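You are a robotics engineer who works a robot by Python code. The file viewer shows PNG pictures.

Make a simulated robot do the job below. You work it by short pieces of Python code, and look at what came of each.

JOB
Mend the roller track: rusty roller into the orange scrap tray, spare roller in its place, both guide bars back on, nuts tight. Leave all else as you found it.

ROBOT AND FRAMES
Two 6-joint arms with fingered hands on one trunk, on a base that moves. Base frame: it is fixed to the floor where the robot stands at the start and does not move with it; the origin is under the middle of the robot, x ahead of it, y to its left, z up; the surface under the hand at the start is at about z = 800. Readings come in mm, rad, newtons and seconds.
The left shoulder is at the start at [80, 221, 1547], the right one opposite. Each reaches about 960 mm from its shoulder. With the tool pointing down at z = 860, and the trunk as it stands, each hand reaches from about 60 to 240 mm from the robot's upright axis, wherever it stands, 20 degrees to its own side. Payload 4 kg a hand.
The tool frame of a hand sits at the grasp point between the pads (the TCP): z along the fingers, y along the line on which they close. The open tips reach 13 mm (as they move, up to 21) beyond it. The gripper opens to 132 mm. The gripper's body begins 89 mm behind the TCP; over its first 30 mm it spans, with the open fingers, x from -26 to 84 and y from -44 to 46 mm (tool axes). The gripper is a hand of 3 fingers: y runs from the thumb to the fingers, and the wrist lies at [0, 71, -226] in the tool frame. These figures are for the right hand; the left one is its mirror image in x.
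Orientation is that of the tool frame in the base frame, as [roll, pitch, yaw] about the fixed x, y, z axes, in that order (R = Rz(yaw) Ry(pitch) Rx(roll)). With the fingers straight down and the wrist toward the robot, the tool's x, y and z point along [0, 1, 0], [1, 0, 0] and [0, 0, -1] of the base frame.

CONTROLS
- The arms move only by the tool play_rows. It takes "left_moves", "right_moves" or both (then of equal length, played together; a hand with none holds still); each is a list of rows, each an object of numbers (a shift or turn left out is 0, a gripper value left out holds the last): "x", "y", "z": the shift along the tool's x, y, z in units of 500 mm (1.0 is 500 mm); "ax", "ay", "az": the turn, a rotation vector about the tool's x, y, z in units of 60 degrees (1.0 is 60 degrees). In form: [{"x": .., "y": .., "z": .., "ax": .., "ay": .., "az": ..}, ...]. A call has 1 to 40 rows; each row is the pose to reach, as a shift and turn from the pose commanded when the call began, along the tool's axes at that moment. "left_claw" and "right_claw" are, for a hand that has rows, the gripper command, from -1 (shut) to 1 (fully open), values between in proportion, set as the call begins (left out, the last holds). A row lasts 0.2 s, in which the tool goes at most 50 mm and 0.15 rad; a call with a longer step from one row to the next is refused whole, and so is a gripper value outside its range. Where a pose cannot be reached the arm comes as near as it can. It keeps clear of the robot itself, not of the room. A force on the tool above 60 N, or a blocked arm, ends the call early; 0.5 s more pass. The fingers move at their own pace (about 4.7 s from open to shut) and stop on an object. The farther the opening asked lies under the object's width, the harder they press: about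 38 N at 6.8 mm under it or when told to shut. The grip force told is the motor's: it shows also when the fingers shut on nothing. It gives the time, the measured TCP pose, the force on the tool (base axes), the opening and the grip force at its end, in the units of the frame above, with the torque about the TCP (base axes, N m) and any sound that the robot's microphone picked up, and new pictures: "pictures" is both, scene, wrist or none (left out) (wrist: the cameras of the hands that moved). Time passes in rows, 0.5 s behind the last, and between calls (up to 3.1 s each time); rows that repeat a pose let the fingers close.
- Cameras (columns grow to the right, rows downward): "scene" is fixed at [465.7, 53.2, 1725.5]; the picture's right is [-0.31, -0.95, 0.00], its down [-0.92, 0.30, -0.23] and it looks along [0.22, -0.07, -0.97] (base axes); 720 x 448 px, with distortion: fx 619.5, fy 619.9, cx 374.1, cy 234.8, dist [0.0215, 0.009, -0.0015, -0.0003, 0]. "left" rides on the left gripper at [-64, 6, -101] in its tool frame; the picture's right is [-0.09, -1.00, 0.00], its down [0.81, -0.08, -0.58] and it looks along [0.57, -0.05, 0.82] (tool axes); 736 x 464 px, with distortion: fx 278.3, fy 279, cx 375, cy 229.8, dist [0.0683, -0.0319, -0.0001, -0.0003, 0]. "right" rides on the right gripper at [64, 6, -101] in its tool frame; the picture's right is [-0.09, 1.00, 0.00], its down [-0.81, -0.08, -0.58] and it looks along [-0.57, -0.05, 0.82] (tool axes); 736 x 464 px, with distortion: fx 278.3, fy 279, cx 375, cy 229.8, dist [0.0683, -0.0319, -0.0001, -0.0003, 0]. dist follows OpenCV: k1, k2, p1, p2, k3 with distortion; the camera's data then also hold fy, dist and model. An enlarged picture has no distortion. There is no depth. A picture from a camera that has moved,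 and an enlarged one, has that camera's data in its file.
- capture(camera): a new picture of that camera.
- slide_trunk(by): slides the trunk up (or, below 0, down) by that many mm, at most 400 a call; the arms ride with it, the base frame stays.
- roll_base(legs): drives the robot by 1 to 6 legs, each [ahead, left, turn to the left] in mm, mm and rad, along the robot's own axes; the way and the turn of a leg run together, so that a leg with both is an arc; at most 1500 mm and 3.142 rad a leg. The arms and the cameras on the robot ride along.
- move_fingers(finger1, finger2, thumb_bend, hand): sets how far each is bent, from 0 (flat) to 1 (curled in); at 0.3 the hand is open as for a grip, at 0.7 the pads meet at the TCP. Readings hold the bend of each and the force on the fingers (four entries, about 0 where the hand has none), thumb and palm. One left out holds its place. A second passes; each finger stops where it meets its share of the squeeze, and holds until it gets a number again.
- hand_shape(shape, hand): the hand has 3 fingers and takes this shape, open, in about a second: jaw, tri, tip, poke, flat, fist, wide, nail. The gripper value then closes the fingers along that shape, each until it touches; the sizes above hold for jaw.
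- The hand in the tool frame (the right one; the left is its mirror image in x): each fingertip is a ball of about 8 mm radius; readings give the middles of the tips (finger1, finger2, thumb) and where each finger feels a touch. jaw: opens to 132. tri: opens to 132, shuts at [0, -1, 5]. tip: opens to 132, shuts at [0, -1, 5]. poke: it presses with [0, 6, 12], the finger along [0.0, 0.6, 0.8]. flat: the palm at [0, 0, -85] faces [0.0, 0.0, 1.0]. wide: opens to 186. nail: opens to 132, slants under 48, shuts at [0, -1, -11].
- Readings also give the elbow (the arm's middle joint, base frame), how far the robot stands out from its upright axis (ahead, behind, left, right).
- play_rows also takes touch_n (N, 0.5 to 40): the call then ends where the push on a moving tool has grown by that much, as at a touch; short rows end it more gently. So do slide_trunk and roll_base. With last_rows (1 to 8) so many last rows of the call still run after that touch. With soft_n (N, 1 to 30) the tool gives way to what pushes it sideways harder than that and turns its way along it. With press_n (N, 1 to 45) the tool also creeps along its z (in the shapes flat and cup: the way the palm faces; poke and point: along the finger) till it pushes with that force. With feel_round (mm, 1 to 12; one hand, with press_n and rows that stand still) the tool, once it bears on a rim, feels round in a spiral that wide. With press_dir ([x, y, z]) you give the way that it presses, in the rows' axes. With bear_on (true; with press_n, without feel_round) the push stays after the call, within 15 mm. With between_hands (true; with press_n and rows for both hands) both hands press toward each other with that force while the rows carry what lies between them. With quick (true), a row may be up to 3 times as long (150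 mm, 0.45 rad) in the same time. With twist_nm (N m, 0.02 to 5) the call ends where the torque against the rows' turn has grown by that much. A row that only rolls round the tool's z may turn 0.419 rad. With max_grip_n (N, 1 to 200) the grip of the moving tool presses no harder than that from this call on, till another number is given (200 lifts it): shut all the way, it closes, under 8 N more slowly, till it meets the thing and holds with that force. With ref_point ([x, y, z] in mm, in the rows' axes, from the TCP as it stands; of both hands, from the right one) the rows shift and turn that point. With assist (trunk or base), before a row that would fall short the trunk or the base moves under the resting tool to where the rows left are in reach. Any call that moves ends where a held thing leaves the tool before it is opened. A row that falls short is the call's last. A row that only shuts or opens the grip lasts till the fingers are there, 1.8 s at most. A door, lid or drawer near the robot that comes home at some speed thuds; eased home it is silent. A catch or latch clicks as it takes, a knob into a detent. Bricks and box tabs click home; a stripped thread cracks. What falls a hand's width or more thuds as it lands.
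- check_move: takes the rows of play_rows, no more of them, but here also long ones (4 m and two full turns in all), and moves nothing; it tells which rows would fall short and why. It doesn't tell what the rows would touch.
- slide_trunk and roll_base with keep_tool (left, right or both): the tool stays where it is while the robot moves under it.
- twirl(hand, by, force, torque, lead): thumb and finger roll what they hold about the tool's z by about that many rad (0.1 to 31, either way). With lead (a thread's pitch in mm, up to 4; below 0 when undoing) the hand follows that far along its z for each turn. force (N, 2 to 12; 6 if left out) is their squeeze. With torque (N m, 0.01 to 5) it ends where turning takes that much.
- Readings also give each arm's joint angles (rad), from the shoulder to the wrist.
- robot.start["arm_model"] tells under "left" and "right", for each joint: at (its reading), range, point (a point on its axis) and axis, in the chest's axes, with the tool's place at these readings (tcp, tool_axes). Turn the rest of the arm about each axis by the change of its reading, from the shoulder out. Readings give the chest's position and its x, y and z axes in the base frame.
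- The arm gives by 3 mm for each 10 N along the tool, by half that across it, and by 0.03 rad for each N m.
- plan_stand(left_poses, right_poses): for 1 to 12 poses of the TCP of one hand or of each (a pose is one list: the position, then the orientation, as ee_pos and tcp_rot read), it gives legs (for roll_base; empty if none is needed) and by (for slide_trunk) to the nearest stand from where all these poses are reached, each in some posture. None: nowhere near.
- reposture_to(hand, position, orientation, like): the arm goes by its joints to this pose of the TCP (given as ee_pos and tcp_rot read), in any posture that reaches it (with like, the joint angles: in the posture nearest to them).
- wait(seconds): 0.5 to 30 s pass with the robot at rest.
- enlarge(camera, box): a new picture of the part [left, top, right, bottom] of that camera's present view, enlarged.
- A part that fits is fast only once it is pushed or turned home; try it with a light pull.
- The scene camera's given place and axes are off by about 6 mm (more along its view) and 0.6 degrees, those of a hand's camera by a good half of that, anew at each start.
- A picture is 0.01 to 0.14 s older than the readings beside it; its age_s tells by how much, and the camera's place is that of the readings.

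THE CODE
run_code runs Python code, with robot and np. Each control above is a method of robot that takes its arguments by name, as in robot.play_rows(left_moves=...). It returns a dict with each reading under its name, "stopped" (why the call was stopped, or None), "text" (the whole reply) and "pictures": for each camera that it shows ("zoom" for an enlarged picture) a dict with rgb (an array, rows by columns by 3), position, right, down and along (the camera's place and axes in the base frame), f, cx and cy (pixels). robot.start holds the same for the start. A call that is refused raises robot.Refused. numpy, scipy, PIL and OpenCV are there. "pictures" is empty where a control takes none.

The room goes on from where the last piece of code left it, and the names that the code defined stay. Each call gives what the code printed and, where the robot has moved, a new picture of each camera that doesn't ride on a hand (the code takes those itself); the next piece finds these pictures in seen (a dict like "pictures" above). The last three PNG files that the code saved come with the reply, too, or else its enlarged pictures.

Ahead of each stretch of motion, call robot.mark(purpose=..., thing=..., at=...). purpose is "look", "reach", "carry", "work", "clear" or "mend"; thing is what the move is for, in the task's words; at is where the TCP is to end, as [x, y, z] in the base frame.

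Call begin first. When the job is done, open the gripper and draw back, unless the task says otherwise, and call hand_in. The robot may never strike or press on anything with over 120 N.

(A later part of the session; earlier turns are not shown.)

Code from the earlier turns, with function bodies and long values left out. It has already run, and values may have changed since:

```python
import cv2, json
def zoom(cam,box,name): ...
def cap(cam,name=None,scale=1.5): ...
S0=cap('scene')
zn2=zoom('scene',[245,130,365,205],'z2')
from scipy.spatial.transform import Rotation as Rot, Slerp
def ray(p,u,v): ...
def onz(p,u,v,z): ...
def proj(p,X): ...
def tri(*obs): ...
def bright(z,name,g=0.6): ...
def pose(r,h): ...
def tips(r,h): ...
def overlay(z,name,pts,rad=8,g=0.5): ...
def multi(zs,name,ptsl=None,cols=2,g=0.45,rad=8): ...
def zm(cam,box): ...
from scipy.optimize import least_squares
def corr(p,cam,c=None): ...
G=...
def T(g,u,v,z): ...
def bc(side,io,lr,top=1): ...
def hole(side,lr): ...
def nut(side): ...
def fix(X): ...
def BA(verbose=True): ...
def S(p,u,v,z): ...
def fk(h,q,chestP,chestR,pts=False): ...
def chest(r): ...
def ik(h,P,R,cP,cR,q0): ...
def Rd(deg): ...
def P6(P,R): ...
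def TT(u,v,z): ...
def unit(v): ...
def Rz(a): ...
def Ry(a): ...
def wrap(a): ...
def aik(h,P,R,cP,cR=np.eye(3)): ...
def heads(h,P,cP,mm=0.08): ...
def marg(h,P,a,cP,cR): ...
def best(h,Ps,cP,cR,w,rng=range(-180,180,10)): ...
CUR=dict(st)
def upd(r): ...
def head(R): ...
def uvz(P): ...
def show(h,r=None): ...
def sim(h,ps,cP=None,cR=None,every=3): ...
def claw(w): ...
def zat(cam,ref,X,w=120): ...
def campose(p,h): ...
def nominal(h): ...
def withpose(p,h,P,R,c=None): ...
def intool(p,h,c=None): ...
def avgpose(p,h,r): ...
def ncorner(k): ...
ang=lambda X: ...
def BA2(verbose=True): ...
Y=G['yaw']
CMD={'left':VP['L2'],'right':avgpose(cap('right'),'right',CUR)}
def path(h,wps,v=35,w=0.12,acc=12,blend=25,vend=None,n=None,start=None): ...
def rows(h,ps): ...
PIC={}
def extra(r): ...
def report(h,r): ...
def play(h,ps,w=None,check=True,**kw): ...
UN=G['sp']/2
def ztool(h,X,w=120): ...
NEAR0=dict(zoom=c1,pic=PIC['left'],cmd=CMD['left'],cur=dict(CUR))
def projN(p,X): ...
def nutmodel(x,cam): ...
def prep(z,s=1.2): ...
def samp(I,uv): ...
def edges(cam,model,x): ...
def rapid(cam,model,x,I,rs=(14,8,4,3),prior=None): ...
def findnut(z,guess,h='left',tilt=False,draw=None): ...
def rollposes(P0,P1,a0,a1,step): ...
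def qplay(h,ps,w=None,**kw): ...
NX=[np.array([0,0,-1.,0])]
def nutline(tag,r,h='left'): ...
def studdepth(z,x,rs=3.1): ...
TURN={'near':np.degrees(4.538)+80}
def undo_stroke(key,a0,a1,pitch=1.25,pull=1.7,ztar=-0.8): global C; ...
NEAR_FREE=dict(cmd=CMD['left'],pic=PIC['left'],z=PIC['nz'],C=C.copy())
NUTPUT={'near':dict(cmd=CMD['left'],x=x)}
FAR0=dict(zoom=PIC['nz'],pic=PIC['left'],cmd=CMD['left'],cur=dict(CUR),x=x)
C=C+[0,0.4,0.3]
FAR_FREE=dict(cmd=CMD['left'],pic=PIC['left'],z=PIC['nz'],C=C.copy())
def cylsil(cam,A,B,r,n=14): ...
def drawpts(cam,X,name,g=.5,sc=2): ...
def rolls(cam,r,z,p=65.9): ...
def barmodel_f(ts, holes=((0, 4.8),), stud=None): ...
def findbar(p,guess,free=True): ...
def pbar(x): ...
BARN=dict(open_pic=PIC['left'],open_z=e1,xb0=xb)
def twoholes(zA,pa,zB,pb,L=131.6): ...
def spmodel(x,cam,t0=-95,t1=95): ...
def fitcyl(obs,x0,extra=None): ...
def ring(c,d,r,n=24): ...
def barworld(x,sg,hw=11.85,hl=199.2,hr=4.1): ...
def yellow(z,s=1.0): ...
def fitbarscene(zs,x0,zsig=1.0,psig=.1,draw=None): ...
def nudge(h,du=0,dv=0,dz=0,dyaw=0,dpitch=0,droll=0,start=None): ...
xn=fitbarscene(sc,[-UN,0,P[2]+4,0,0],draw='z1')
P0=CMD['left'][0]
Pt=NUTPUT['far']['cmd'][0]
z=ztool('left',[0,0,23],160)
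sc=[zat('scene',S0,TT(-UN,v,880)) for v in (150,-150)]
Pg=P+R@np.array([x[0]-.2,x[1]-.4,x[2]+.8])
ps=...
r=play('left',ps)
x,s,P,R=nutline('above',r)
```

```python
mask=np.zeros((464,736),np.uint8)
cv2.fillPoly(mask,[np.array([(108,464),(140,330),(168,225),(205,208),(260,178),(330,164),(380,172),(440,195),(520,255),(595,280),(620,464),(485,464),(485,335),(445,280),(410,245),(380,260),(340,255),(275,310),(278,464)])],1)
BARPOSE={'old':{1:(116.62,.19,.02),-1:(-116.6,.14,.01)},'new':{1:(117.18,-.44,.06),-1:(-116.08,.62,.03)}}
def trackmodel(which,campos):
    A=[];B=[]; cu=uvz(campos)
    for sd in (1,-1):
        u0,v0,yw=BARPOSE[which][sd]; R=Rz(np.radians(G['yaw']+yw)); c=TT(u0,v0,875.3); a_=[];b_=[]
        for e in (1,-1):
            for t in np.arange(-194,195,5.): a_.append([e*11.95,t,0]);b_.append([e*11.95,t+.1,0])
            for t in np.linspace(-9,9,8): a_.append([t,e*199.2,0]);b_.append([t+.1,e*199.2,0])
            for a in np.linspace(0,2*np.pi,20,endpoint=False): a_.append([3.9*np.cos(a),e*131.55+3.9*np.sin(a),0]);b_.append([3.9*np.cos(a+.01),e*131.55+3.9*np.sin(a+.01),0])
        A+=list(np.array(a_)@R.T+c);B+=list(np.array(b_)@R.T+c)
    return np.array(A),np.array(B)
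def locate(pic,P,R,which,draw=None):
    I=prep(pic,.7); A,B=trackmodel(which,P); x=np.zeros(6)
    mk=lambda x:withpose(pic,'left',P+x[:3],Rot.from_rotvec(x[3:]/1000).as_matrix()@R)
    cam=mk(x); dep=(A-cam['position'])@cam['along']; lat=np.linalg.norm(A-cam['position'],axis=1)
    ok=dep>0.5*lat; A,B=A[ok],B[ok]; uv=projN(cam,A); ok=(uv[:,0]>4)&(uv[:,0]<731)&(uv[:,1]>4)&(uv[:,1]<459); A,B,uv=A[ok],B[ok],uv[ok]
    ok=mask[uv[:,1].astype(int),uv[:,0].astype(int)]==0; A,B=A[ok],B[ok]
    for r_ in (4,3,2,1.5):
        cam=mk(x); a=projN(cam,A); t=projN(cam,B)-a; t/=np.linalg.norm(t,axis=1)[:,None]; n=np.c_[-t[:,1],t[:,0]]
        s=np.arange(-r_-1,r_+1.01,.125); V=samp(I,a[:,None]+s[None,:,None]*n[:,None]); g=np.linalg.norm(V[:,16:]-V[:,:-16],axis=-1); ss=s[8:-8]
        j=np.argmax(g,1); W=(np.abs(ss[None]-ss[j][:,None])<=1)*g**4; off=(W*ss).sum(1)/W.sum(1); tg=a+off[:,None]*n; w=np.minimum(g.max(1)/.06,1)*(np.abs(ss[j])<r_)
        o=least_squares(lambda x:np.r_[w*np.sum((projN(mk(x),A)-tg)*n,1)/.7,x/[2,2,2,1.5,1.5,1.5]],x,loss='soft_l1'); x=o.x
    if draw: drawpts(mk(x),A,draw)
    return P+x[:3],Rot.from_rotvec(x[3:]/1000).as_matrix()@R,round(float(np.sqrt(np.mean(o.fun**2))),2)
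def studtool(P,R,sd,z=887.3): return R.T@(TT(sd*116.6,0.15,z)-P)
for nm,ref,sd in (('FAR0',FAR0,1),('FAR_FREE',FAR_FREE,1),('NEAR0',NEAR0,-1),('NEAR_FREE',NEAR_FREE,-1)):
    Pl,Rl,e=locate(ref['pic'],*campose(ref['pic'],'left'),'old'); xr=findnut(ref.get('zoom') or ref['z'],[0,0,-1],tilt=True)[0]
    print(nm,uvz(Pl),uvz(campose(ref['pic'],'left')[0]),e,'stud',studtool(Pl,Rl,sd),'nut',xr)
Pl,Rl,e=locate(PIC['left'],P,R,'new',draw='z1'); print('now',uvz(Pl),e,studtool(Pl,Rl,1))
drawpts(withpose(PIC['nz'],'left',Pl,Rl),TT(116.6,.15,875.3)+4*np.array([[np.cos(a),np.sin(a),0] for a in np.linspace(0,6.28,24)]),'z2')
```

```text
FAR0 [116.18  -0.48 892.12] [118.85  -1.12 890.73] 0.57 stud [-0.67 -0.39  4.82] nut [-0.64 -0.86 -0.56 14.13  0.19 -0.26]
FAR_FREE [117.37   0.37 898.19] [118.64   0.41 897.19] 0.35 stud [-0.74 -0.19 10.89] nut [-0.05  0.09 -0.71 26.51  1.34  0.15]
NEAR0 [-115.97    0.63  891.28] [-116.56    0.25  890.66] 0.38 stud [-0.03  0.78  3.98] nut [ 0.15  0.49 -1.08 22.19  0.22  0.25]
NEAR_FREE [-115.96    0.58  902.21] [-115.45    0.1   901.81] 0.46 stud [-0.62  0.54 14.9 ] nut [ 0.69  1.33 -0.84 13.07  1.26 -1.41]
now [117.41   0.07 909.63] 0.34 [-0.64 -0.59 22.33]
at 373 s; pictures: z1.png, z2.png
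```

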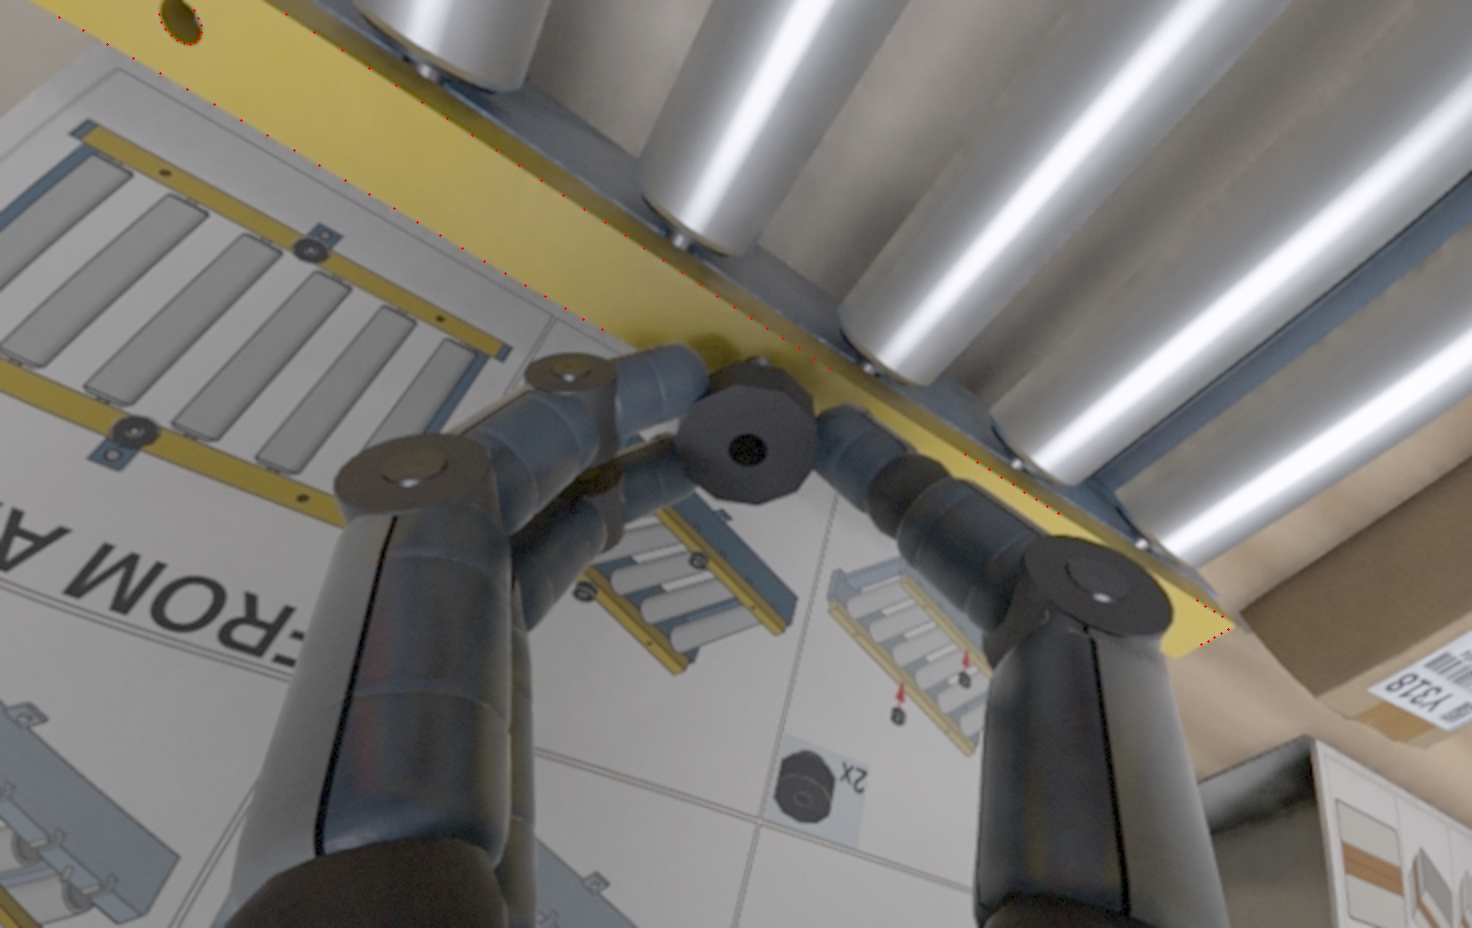

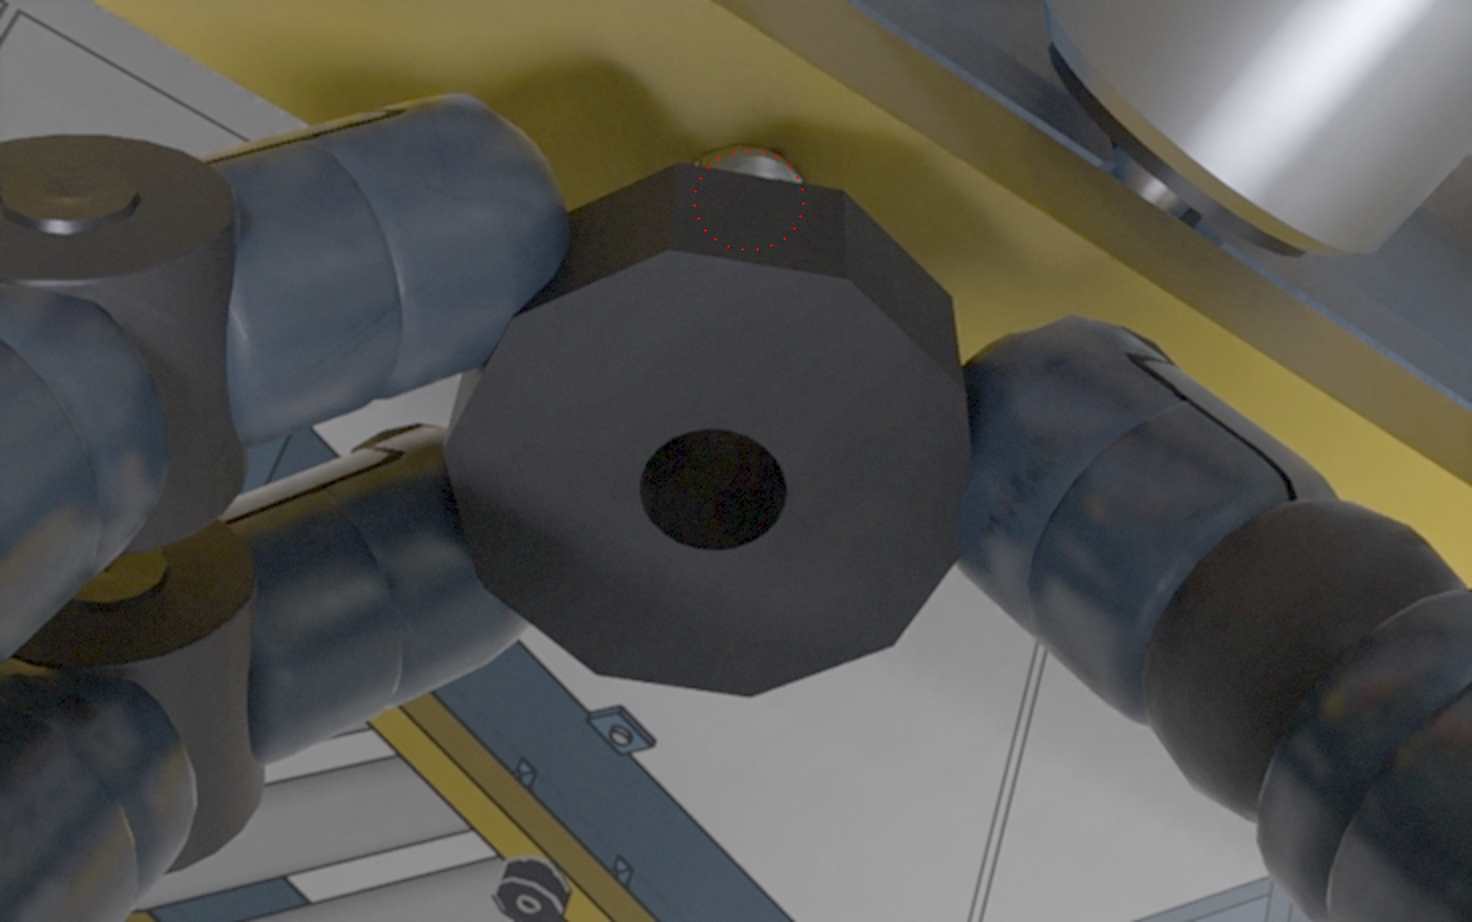

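```python
def nutstate(sd):
    P,R=avgpose(PIC['left'],'left',CUR); Pl,Rl,e=locate(PIC['left'],P,R,'new'); xt,s=findnut(PIC['nz'],NX[0][:3],tilt=True)
    top=xt[:3]; bot=top+Rot.from_rotvec(np.radians([xt[4],xt[5],0])).apply([0,0,17.2]); stt=studtool(Pl,Rl,sd)
    print('   loc',uvz(Pl),e,'stud',stt,'nut',xt,s,'bottom',bot,'gap to bar',round(float((Pl+Rl@bot)[2]-875.3),2))
    return stt-bot,float((Pl+Rl@bot)[2]-875.3),xt
d,gap,xt=nutstate(1)
Pc,Rc=CMD['left']
r=qplay('left',[(Pc+Rc@np.array([d[0]*t*.9,d[1]*t*.9,(d[2]-2)*t]),Rc) for t in (.6,1)]); nutline('over',r); d,gap,xt=nutstate(1); print(d)
if np.hypot(d[0],d[1])<1.5:
    Pc,Rc=CMD['left']
    r=qplay('left',[(Pc+Rc@np.array([d[0]*.8,d[1]*.8,t]),Rc) for t in np.arange(1,d[2]+10.5,1.5)],touch_n=4); nutline('on',r); d,gap,xt=nutstate(1); print(d,studdepth(PIC['nz'],xt))
bright(PIC['nz'],'z1',.5)
```

```text
loc [117.41   0.07 909.63] 0.34 stud [-0.64 -0.59 22.33] nut [ 0.47  1.68 -2.01 22.24  1.3  -0.19] 0.96 bottom [ 0.41  1.3  15.19] gap to bar 19.15
over t 374.1  pose [116.57  -0.27 904.19] -62.0 [ 0.06 -0.3 ] cmd [116.72   1.26 904.86] F [0.2, 0.3, 0.9] Tz 0.02 w 24.4 gf 12.0 nut [ 0.53  1.66 -1.92 22.79] 0.96
   loc [115.31   1.1  904.87] 0.41 stud [ 0.74  1.33 17.57] nut [ 0.48  1.68 -1.98 22.18  1.34 -0.17] 0.97 bottom [ 0.43  1.28 15.22] gap to bar 14.36
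[0.31 0.05 2.36]
on t 376.1  pose [117.18   1.77 893.81] -62.0 [ 0.18 -0.38] cmd [116.96   1.34 893.36] F [0.5, -1.2, 2.6] Tz 0.02 w 24.3 gf 11.7 nut [ 0.48  1.81 -2.27 22.39] 0.96
   loc [115.46   2.12 895.13] 0.33 stud [0.09 2.2  7.85] nut [ 0.48  1.82 -2.26 22.28  0.39  0.01] 0.96 bottom [ 0.49  1.7  14.94] gap to bar 4.9
[-0.4   0.5  -7.09] (9.95, 0.137)
at 376 s; pictures: scene, z1.png
```

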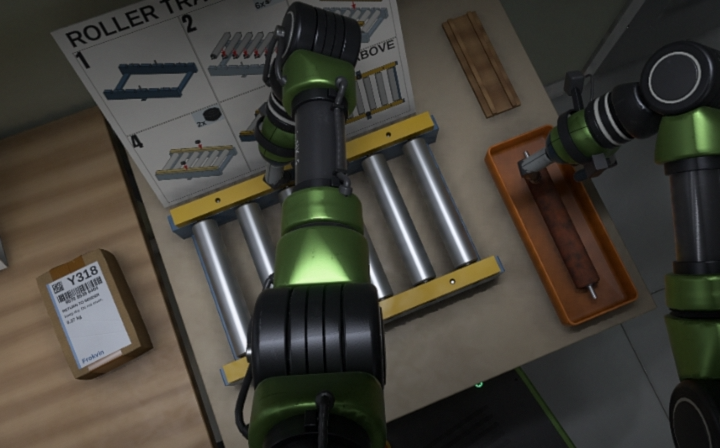

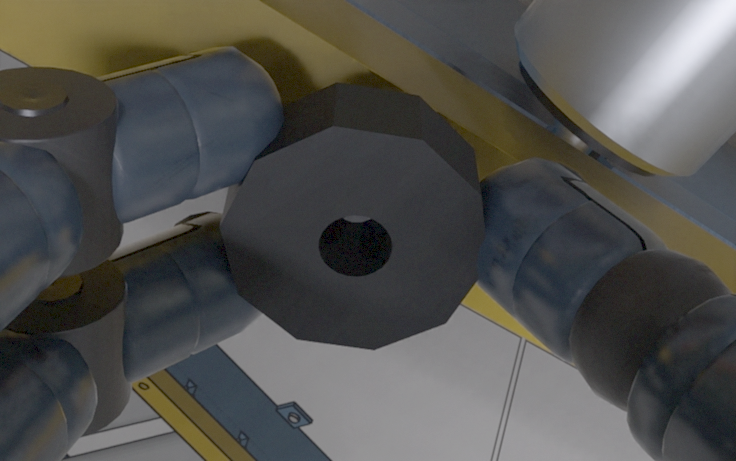

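```python
robot.mark(purpose='work',thing='far nut',at=list(map(float,TT(UN+1.5,0,891))))
def first_stroke(a0,a1,off,dz=.8):
    global C
    Pc,Rc=CMD['left']; off=np.r_[off,0]; C=Pc+Rc@off
    ps=[(P_-R_@off,R_) for P_,R_ in rollposes(C,C-[0,0,dz],Y+a0,Y+a1,.145)]
    r=qplay('left',ps,twist_nm=.2); x,s,P,R=nutline('turn',r); print('      stud',studdepth(PIC['nz'],x)); return r,x
r,x=first_stroke(-62,-184,[.3,1.9]); nutstate(1); TURN['far']=122
bright(PIC['nz'],'z1',.5)
```

```text
turn t 379.9  pose [119.09   0.29 893.09] -183.8 [-0.03  0.04] cmd [120.03  -0.03 892.56] F [-1.7, -1.8, 4.1] Tz 0.01 w 25.0 gf 12.0 nut [ 0.51  1.22 -2.89 21.13] 0.94
      stud (9.55, 0.176)
   loc [118.07   0.64 894.39] 0.54 stud [0.59 1.42 7.09] nut [ 0.52  1.22 -2.88 21.16  0.06  0.01] 0.94 bottom [ 0.52  1.21 14.32] gap to bar 4.77
at 380 s; pictures: scene, z1.png
```

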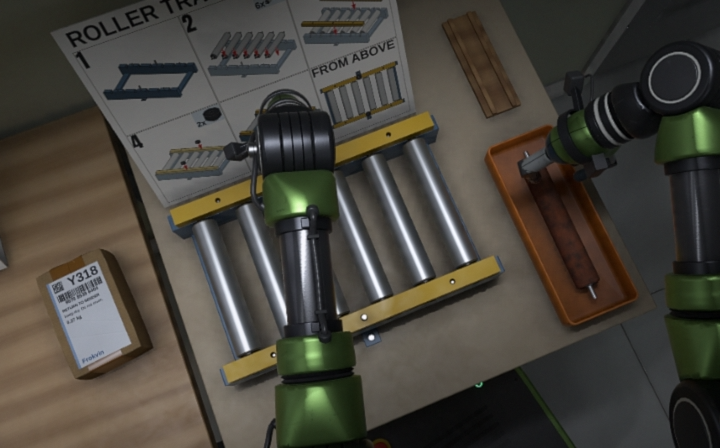

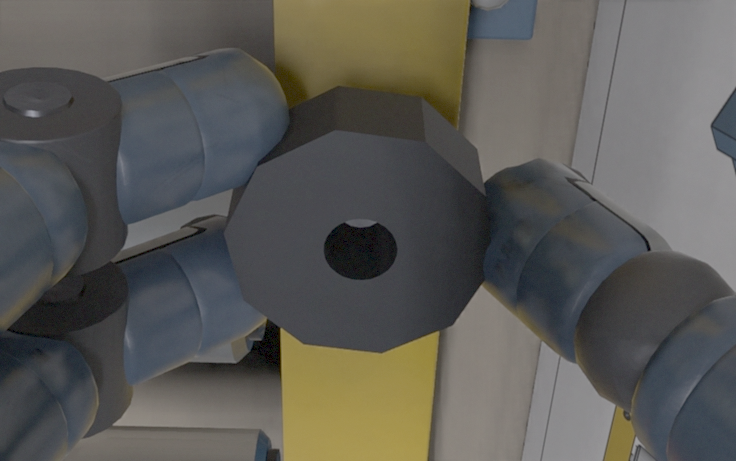

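```python
def back(a0,ztar=-1.2,gain=.4):
    global C
    P0,R0=CMD['left']; ap=(head(R0)-Y+270)%360-270
    r=qplay('left',[CMD['left'],(C,Rd(Y+ap))]+rollposes(C,C,Y+ap,Y+a0,.32),w=37); x,s,P,R=nutline('back',r)
    if r['stopped'] or s<.7 or np.hypot(x[0],x[1])>3.5: return None
    C=C+gain*(R@np.array([x[0]-.3,x[1]-.5,x[2]-ztar])); return x
def do_stroke(key,a0,a1,pitch=1.25):
    global C
    if back(a0) is None: return None
    ps=rollposes(C,C,Y+a0,Y+a1,.24)
    r=qplay('left',[CMD['left'],(C,Rd(Y+a0-3))]+ps,w=18,max_grip_n=12); x,s,P,R=nutline('turn',r)
    C=C-[0,0,pitch*(a0-a1)/360]
    TURN[key]+=a0-a1; sd=studdepth(PIC['nz'],x); print('      turned',round(TURN[key]),'stud',sd)
    return None if r['stopped'] or np.linalg.norm(r['left_wrist_force'])>15 or abs(r['left_torque'][2])>.12 else sd[0]
C=np.r_[C[:2],895.4]; print(uvz(C))
for i in range(10):
    sd=do_stroke('far',-62,-184)
    if sd is None or sd<5.6: break
bright(PIC['nz'],'z1',.5)
```

```text
[118.11  -0.2  895.4 ]
back t 384.0  pose [116.57   0.31 894.75] -62.1 [-0.14  0.02] cmd [118.11  -0.2  895.4 ] F [0.3, 1.0, 0.2] Tz 0.0 w 37.8 gf 0.1 nut [ 0.81  0.5  -1.42 34.74] 0.99
turn t 387.7  pose [118.17  -0.1  894.05] -184.0 [-0.04  0.24] cmd [118.29  -0.1  895.49] F [0.1, -1.5, 0.1] Tz 0.0 w 27.0 gf 11.8 nut [ 0.52  0.16 -1.99 29.79] 0.95
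      turned 244 stud (9.1, 0.178)
back t 391.2  pose [117.25   0.61 894.56] -62.1 [0.05 0.02] cmd [118.29  -0.1  895.06] F [-0.2, 0.9, -0.2] Tz 0.02 w 37.1 gf 0.0 nut [ 0.47  0.75 -0.86  8.08] 0.99
turn t 394.9  pose [118.72  -0.19 894.58] -184.0 [ 0.15 -0.04] cmd [118.4   -0.16 894.93] F [2.2, -0.6, -0.2] Tz 0.03 w 24.8 gf 11.7 nut [ 0.41  0.8  -1.02  8.88] 0.89
      turned 366 stud (8.75, 0.182)
back t 398.4  pose [117.09   0.22 893.86] -62.0 [-0.2   0.17] cmd [118.4   -0.16 894.5 ] F [-0.7, 0.0, 0.5] Tz 0.0 w 37.7 gf 0.1 nut [ 0.76  0.53 -1.27 22.67] 0.99
turn t 402.2  pose [118.43  -0.05 893.22] -184.1 [ 0.14 -0.2 ] cmd [118.57  -0.08 894.53] F [2.3, -1.2, 0.0] Tz 0.05 w 25.3 gf 11.7 nut [ 0.54  0.4  -1.75 20.71] 0.94
      turned 488 stud (8.35, 0.179)
back t 405.7  pose [117.8   -0.55 892.02] -61.9 [-0.14 -0.2 ] cmd [118.57  -0.08 894.11] F [-0.1, -0.6, 0.5] Tz -0.01 w 38.7 gf 0.1 nut [-0.19 -0.47 -1.68 34.97] 0.99
turn t 409.4  pose [118.85  -0.19 891.91] 175.8 [-0.08  0.19] cmd [118.21   0.17 894.3 ] F [1.5, -3.2, -0.2] Tz 0.05 w 26.6 gf 12.0 nut [ 0.03  0.5  -2.05 31.05] 0.95
      turned 610 stud (7.85, 0.193)
back t 412.7  pose [117.99  -0.66 893.25] -62.0 [-0.14 -0.05] cmd [118.21   0.17 893.88] F [0.7, 0.1, -0.1] Tz -0.02 w 37.8 gf 0.2 nut [ 0.8   0.12 -1.59  9.41] 0.99
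turn t 416.4  pose [118.41  -0.21 892.32] 175.8 [ 0.02 -0.12] cmd [118.32   0.39 894.03] F [-0.8, -1.7, 0.3] Tz 0.04 w 24.8 gf 12.3 nut [ 0.85  0.12 -1.37  9.97] 0.91
      turned 732 stud (7.5, 0.199)
back t 419.9  pose [117.95  -0.49 892.39] -62.0 [ 0.   -0.01] cmd [118.32   0.39 893.61] F [-0.3, -0.4, 0.5] Tz 0.01 w 36.9 gf 0.1 nut [ 0.07  0.13 -0.91 24.26] 0.99
turn t 423.6  pose [118.7   -0.49 892.17] 175.7 [0.22 0.3 ] cmd [118.17   0.48 893.5 ] F [1.4, -3.9, -0.2] Tz 0.07 w 24.3 gf 11.8 nut [ 0.46  0.33 -1.12 21.56] 0.92
      turned 854 stud (6.95, 0.188)
back t 427.1  pose [117.71  -0.15 891.72] -62.1 [-0.24 -0.15] cmd [118.17   0.48 893.07] F [0.1, -0.7, -0.5] Tz 0.01 w 37.6 gf 0.0 nut [ 0.63  0.55 -1.88 35.7 ] 0.99
turn t 430.9  pose [118.64   0.25 891.16] 175.7 [0.11 0.07] cmd [118.29   0.53 893.34] F [4.5, -1.8, -1.1] Tz 0.06 w 26.5 gf 12.4 nut [ 0.98  0.72 -1.77 33.44] 0.95
      turned 976 stud (6.6, 0.208)
back t 435.0  pose [118.05  -0.65 893.18] -62.1 [0.05 0.1 ] cmd [118.29   0.53 892.92] F [0.2, 0.2, 0.1] Tz 0.0 w 37.6 gf 0.1 nut [ 0.57  0.37 -0.15 11.75] 1.0
turn t 438.9  pose [118.06   0.12 892.33] 175.8 [0.49 0.05] cmd [118.36   0.63 892.5 ] F [2.1, -4.7, -0.2] Tz 0.06 w 25.0 gf 11.7 nut [ 0.74  0.4  -0.41 12.1 ] 0.91
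      turned 1098 stud (6.2, 0.216)
back t 443.2  pose [117.54  -0.12 890.95] -62.0 [0.12 0.04] cmd [118.36   0.63 892.08] F [0.6, 0.5, 0.7] Tz 0.0 w 36.8 gf 0.0 nut [ 0.57  0.82 -0.74 26.54] 0.98
turn t 446.9  pose [119.06   0.81 891.14] -184.1 [0.4  0.08] cmd [118.52   0.57 891.9 ] F [2.9, -2.6, 0.0] Tz 0.05 w 25.8 gf 12.1 nut [ 0.54  0.7  -1.36 23.83] 0.94
      turned 1220 stud (5.75, 0.222)
back t 450.4  pose [117.38   1.53 891.29] -62.0 [ 0.04 -0.2 ] cmd [118.52   0.57 891.47] F [-0.3, 0.3, -0.1] Tz 0.02 w 37.3 gf 0.1 nut [-0.54  0.88 -1.43  1.84] 1.0
turn t 454.1  pose [117.63  -0.59 890.92] -184.1 [ 0.27 -0.06] cmd [118.29   0.27 891.57] F [0.2, -3.8, 0.2] Tz -0.01 w 26.6 gf 11.8 nut [ 0.03  0.38 -1.26  0.66] 0.93
      turned 1342 stud (5.35, 0.222)
at 454 s; pictures: scene, z1.png
```

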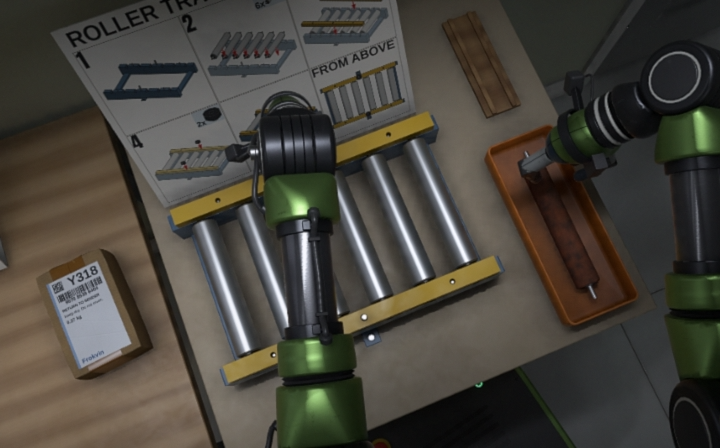

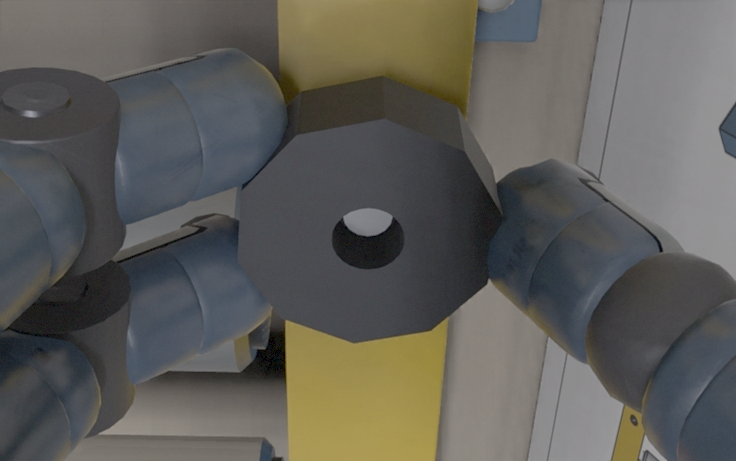

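```python
def tight_stroke(a0,a1,grip=28,tw=.35,step=.1):
    x0=back(a0); assert x0 is not None
    ps=rollposes(C,C,Y+a0,Y+a1,step)
    r=qplay('left',[CMD['left']]+ps,w=12,max_grip_n=grip,twist_nm=tw); x,s,P,R=nutline('tight',r)
    print('      stud',studdepth(PIC['nz'],x),r['left_torque'],r['left_finger forces'],r.get('left_touch')); return r
r=tight_stroke(-62,-184)
bright(PIC['nz'],'z1',.5)
```

```text
back t 457.4  pose [117.11   0.5  890.27] -62.1 [ 0.   -0.05] cmd [118.29   0.27 891.14] F [-0.5, -0.3, 0.1] Tz 0.02 w 37.5 gf 0.0 nut [-0.19  0.7  -1.51 14.77] 1.0
tight t 463.2  pose [119.13  -0.3  888.86] -183.9 [ 0.03 -0.32] cmd [118.16   0.11 891.27] F [4.8, -0.7, -0.8] Tz 0.03 w 24.6 gf 28.5 nut [-0.14  0.91 -2.01 14.94] 0.93
      stud (5.0, 0.23) [-0.02, 0.04, 0.03] [12.3, 12.3, 0.0, 0.0, 27.7, 0.1] [[-9.4, 14.2, 5.0], [7.7, 14.1, 5.3], [0.3, -13.4, 2.4]]
at 463 s; pictures: scene, z1.png
```

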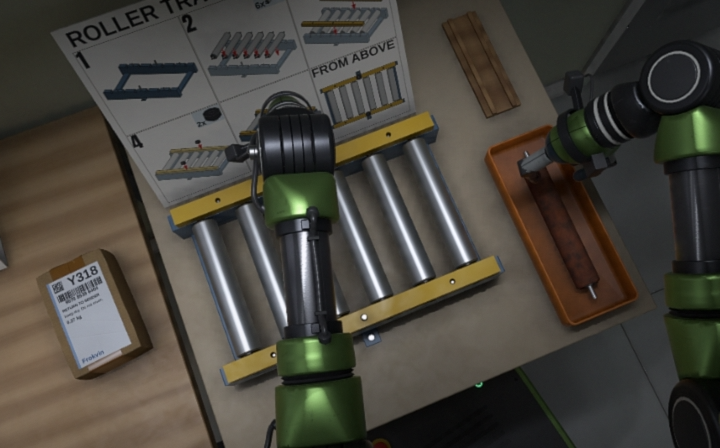

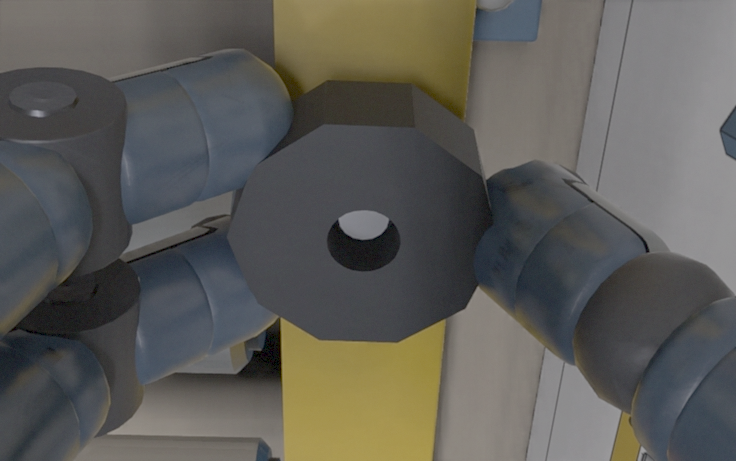

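```python
r=tight_stroke(-127,-184,step=.06)
bright(PIC['nz'],'z1',.5)
```

```text
back t 466.9  pose [116.86   0.9  891.26] -127.0 [ 0.05 -0.34] cmd [118.16   0.11 891.27] F [-1.1, 0.4, -0.1] Tz -0.01 w 38.8 gf 0.0 nut [ 1.41  0.6  -0.74 35.99] 0.99
tight t 471.9  pose [119.28  -0.86 889.76] -183.7 [-0.08 -0.16] cmd [118.49  -0.19 891.09] F [3.3, -3.4, 0.7] Tz 0.21 w 26.1 gf 27.6 nut [ 0.22  0.77 -1.3  22.55] 0.89
      stud (4.85, 0.235) [0.0, 0.0, 0.21] [10.8, 14.6, 0.0, 0.0, 24.6, 0.0] [[-7.6, 13.7, 4.0], [8.3, 12.7, 3.9], [-0.4, -14.5, 3.2]]
at 472 s; pictures: scene, z1.png
```

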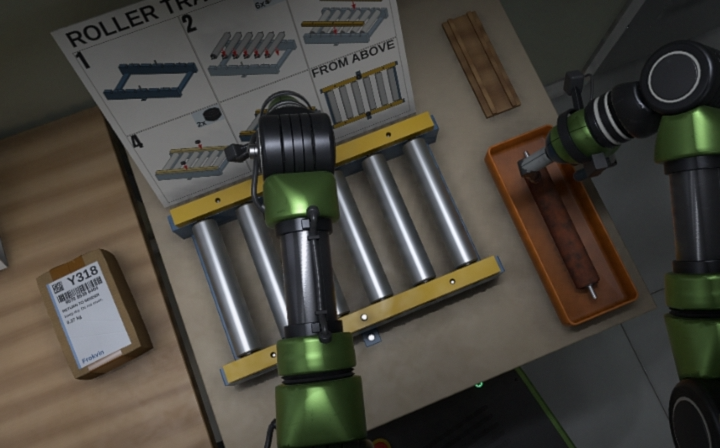

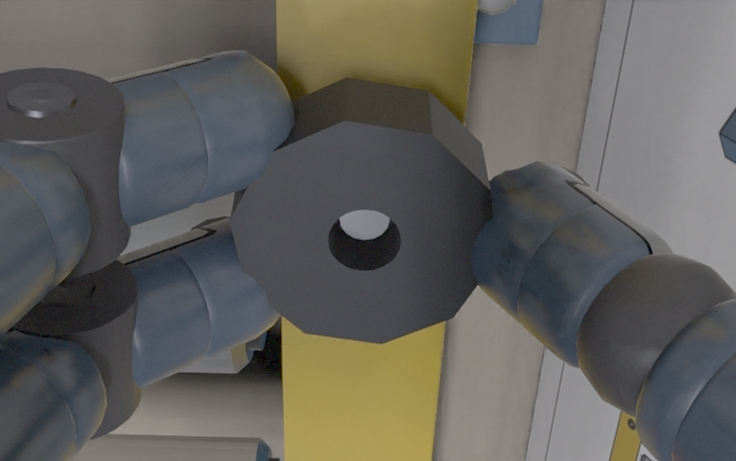

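```python
r=tight_stroke(-158,-184,grip=40,tw=.5,step=.06)
bright(PIC['nz'],'z1',.5)
```

```text
back t 474.8  pose [117.5    1.27 890.25] -158.0 [ 0.09 -0.15] cmd [118.49  -0.19 891.09] F [1.0, 0.6, -1.0] Tz -0.02 w 35.7 gf 0.0 nut [ 1.59 -0.65 -0.5  11.83] 0.99
tight t 479.9  pose [118.79   1.03 889.05] -183.3 [-0.47 -0.2 ] cmd [119.11  -0.5  890.81] F [1.4, 2.6, 0.0] Tz 0.45 w 26.6 gf 38.0 nut [ 1.48  0.66 -1.38  8.24] 0.84
      stud (4.8, 0.233) [-0.01, 0.08, 0.45] [17.7, 22.1, 0.1, 0.1, 38.4, 0.1] [[-8.6, 12.4, 3.1], [9.6, 15.3, 4.0], [0.9, -15.3, 1.9]]
at 480 s; pictures: scene, z1.png
```

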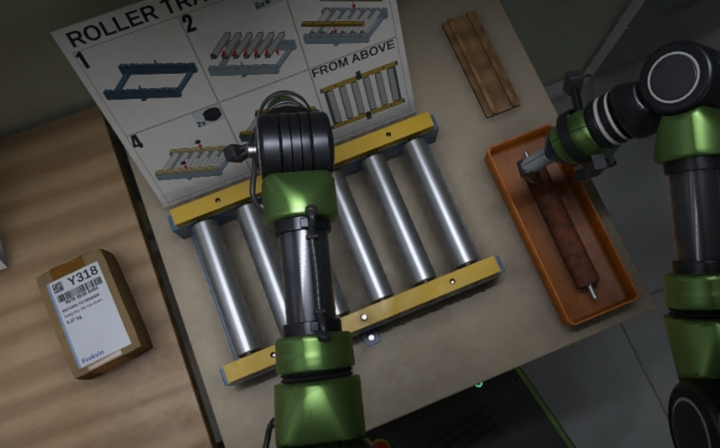

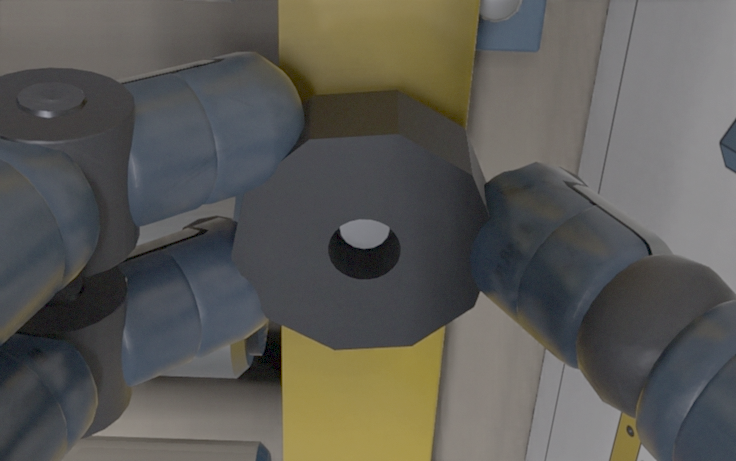

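```python
P0=CMD['left'][0]; Pt=NUTPUT['near']['cmd'][0]
ps=[CMD['left']]+path('left',[(np.r_[P0[:2],920],Y-182),(TT(0,35,918),Y-150),(np.r_[Pt[:2],912],Y-126),(np.r_[Pt[:2],840],Y-120)],v=38,acc=9,blend=[10,60,25])
sim('left',ps)
robot.mark(purpose='reach',thing='near nut',at=list(map(float,Pt)))
r=play('left',ps,w=39)
z=ztool('left',[0,0,23],160); x,s=findnut(z,[0,0,22],draw='z1'); print(x,s); P,R=avgpose(PIC['left'],'left',r); print(uvz(P+R@x[:3]))
multi([zn2,zm('scene',[245,130,365,205]),PIC['left']],'z2',g=.6)
```

```text
0 [119.11  -0.5  890.81] -184 (array([-0.45,  0.31,  0.  ,  1.32, -0.16, -0.94, -2.9 ]), 0.11, 108)
3 [106.99   3.12 919.8 ] -179 (array([-0.47,  0.28,  0.  ,  1.45, -0.22, -1.06, -2.8 ]), 0.2, 134)
6 [ 36.58  24.1  918.61] -160 (array([-0.51,  0.11,  0.  ,  1.67, -0.45, -1.23, -2.43]), 0.57, 183)
9 [-59.98  49.2  915.97] -142 (array([-0.58, -0.11,  0.  ,  1.91, -0.61, -1.43, -2.11]), 0.58, 243)
12 [-165.85   74.26  911.06] -127 (array([-0.68, -0.36,  0.  ,  2.1 , -0.69, -1.6 , -1.81]), 0.41, 298)
15 [-177.24   76.96  846.03] -121 (array([-0.69, -0.36,  0.  ,  1.92, -0.7 , -1.54, -1.58]), 0.47, 245)
16 [-177.24   76.96  840.  ] -120 (array([-0.69, -0.35,  0.  ,  1.89, -0.7 , -1.53, -1.56]), 0.47, 240)
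left t 485.3 stop None | P [483.7 114.6 839. ] uvz [-177.54   76.92  839.  ] head -120.17 zaxis [-0.24 -0.11]
   F [0.2, 0.0, 0.4] T [0.03, 0.01, -0.03] w 39.1 gf 0.0 ff [0.0, 0.0, 0.0, 0.0, 0.1, 0.0] tips [[-12.1, 28.6, 4.6], [11.8, 27.3, 5.1], [0.3, -27.8, 4.1]] q [-0.698, -0.36, 0.0, 1.897, -0.696, -1.538, -1.56] chest [211.9, -77.3, 1478.1]
   cam uvz [-176.55   78.44  839.66] -120.23 [-0.2  -0.15]  cmd uvz [-177.24   76.96  840.  ] -120.0
[ 0.58  1.95 21.17  6.68] 0.99
[-177.61   75.66  818.16]
tile 736 464
at 485 s; pictures: scene, z1.png, z2.png
```

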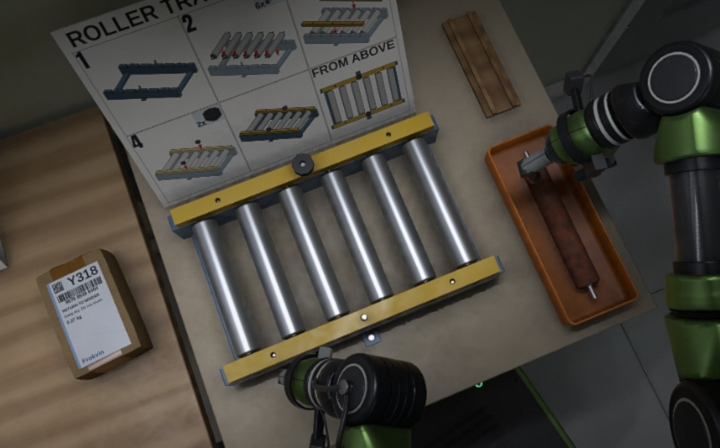

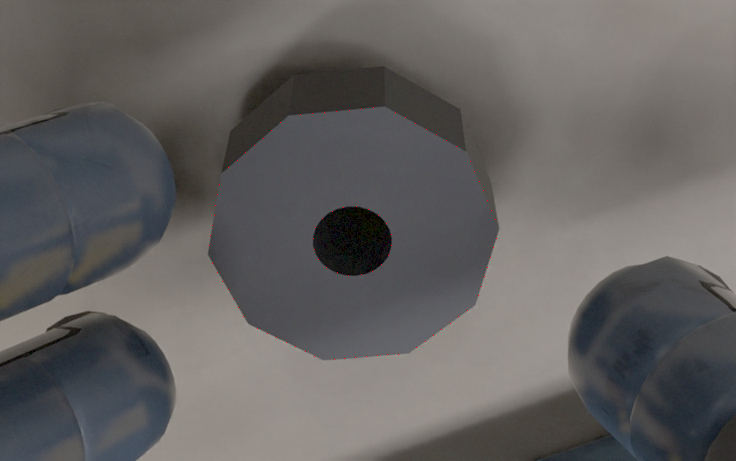

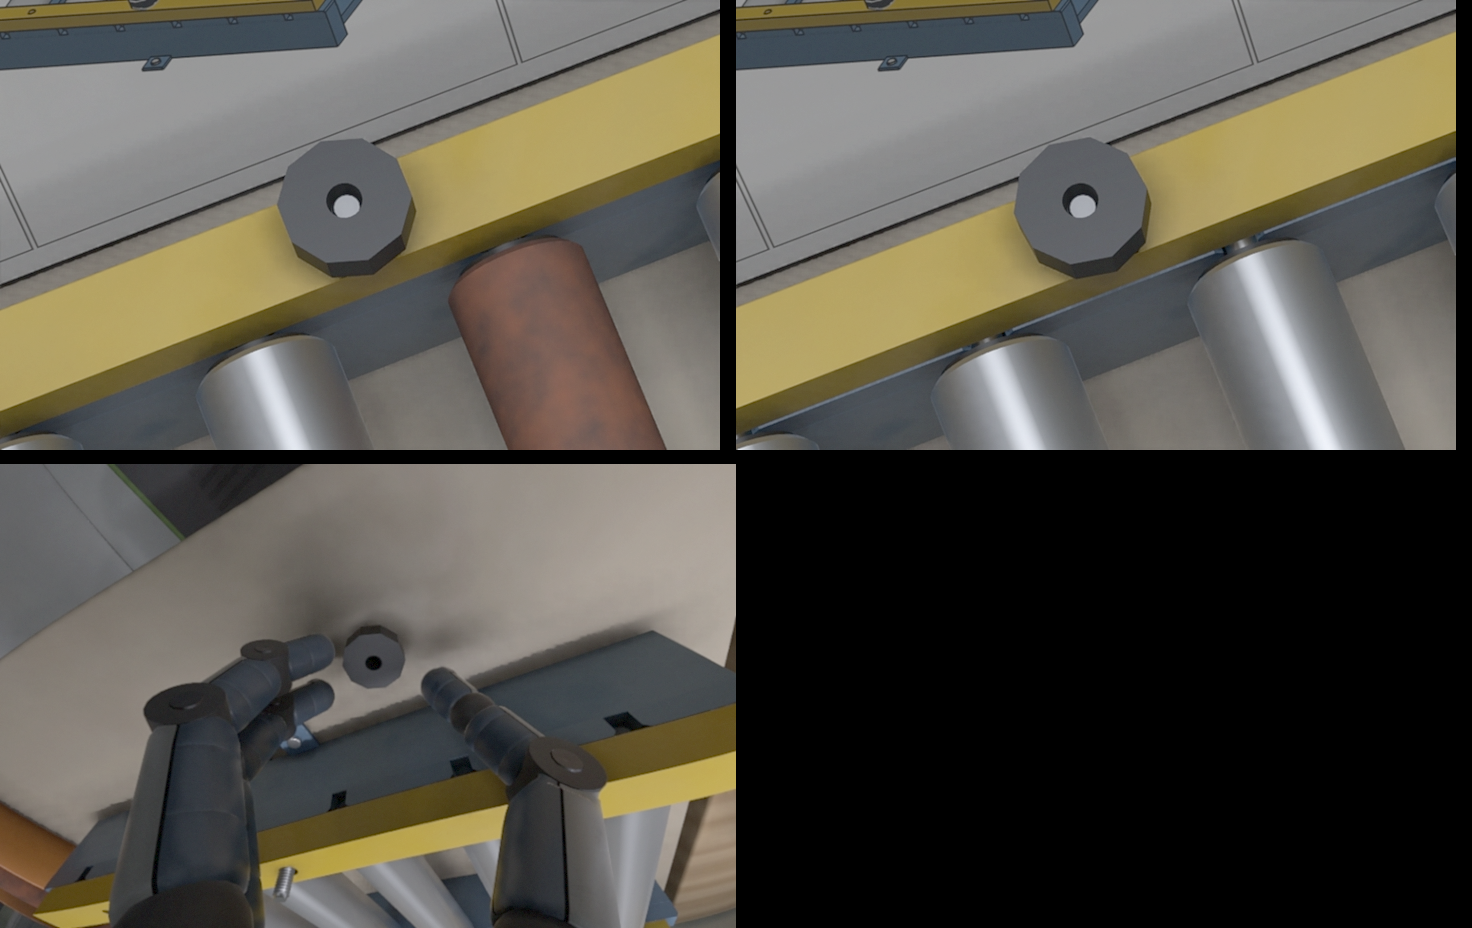

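```python
CMD['left']=(P,CMD['left'][1]); Pg=P+R@np.array([x[0]-.2,x[1]-.5,x[2]+.5]); print(uvz(Pg))
r=qplay('left',path('left',[(Pg,None)],v=12,acc=6,vend=4)); NX[0]=np.array([0,0,-1.,0]); x,s,P,R=nutline('at',r)
assert np.hypot(x[0],x[1])<2.2 and abs(x[2]+.8)<2 and np.linalg.norm(r['left_wrist_force'])<4
r=qplay('left',[CMD['left']],w=18,max_grip_n=12); x,s,P,R=nutline('grip',r); print(findnut(PIC['nz'],x[:3],tilt=True),r['left_finger forces'],r.get('left_touch'))
assert 22<r['left_gripper_width']<30
robot.mark(purpose='carry',thing='near nut',at=list(map(float,TT(-UN,0,896))))
Pe=TT(-UN+.3,0,909)-Rd(Y-102)@np.r_[x[:2],0]
ps=path('left',[(np.r_[Pg[:2],912],Y-117),(np.r_[Pe[:2],917],Y-104),(Pe,Y-102)],v=30,acc=7,vend=5,blend=[22,7])
r=play('left',ps); x,s,P,R=nutline('above',r); d,gap,xt=nutstate(-1); print(d)
Pl,Rl,e=locate(PIC['left'],P,R,'new',draw='z1')
drawpts(withpose(PIC['nz'],'left',Pl,Rl),TT(-116.6,.15,875.3)+4*np.array([[np.cos(a),np.sin(a),0] for a in np.linspace(0,6.28,24)]),'z2')
```

```text
[-177.53   76.19  817.66]
at t 486.4  pose [-177.66   76.56  818.06] -120.2 [-0.19 -0.12] cmd [-177.53   76.19  817.66] F [-0.3, -0.1, 0.8] Tz 0.0 w 39.1 gf 0.0 nut [-0.02  0.18  0.28  6.58] 0.96
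grip t 487.9  pose [-177.9    76.59  817.86] -120.2 [-0.19 -0.13] cmd [-177.53   76.19  817.66] F [-0.7, -0.4, 0.1] Tz 0.02 w 26.5 gf 12.1 nut [-0.26  2.25 -0.92  9.79] 0.87
   >> left_mean force: [-0.19, 0.05, 0.02]
(array([-0.12,  2.25, -0.69, 10.18,  2.28,  0.59]), 0.89) [5.7, 4.7, 0.1, 0.0, 9.2, 0.0] [[-9.2, 14.9, 4.4], [8.2, 15.9, 3.7], [0.6, -12.8, 2.3]]
left t 491.0 stop None | P [550.   42.7 908.8] uvz [-116.63    0.4   908.8 ] head -102.01 zaxis [ 0.04 -0.15]
   F [0.4, -1.3, -0.2] T [0.0, 0.01, 0.02] w 25.8 gf 10.5 ff [5.7, 5.2, 0.1, 0.0, 7.4, 0.0] tips [[-12.0, 20.6, 5.2], [12.0, 18.3, 5.2], [0.6, -18.9, 3.4]] q [-0.794, -0.059, 0.0, 1.838, -0.702, -1.984, -1.396] chest [212.4, -77.6, 1478.1]
   cam uvz [-115.93    1.26  909.62] -102.05 [ 0.01 -0.08]  cmd uvz [-115.53    2.14  909.  ] -102.0
above t 491.0  pose [-116.28    0.83  909.21] -102.0 [ 0.02 -0.12] cmd [-115.53    2.14  909.  ] F [0.4, -1.3, -0.2] Tz 0.02 w 25.8 gf 10.5 nut [ 0.45  1.62  0.84 11.7 ] 0.89
   loc [-116.66    1.36  910.01] 0.48 stud [ 0.26  1.1  22.71] nut [-0.24  1.71 -0.22 10.85  1.32 -1.81] 0.89 bottom [-0.78  1.31 16.97] gap to bar 17.74
[ 1.05 -0.21  5.75]
at 491 s; pictures: scene, z1.png, z2.png
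```

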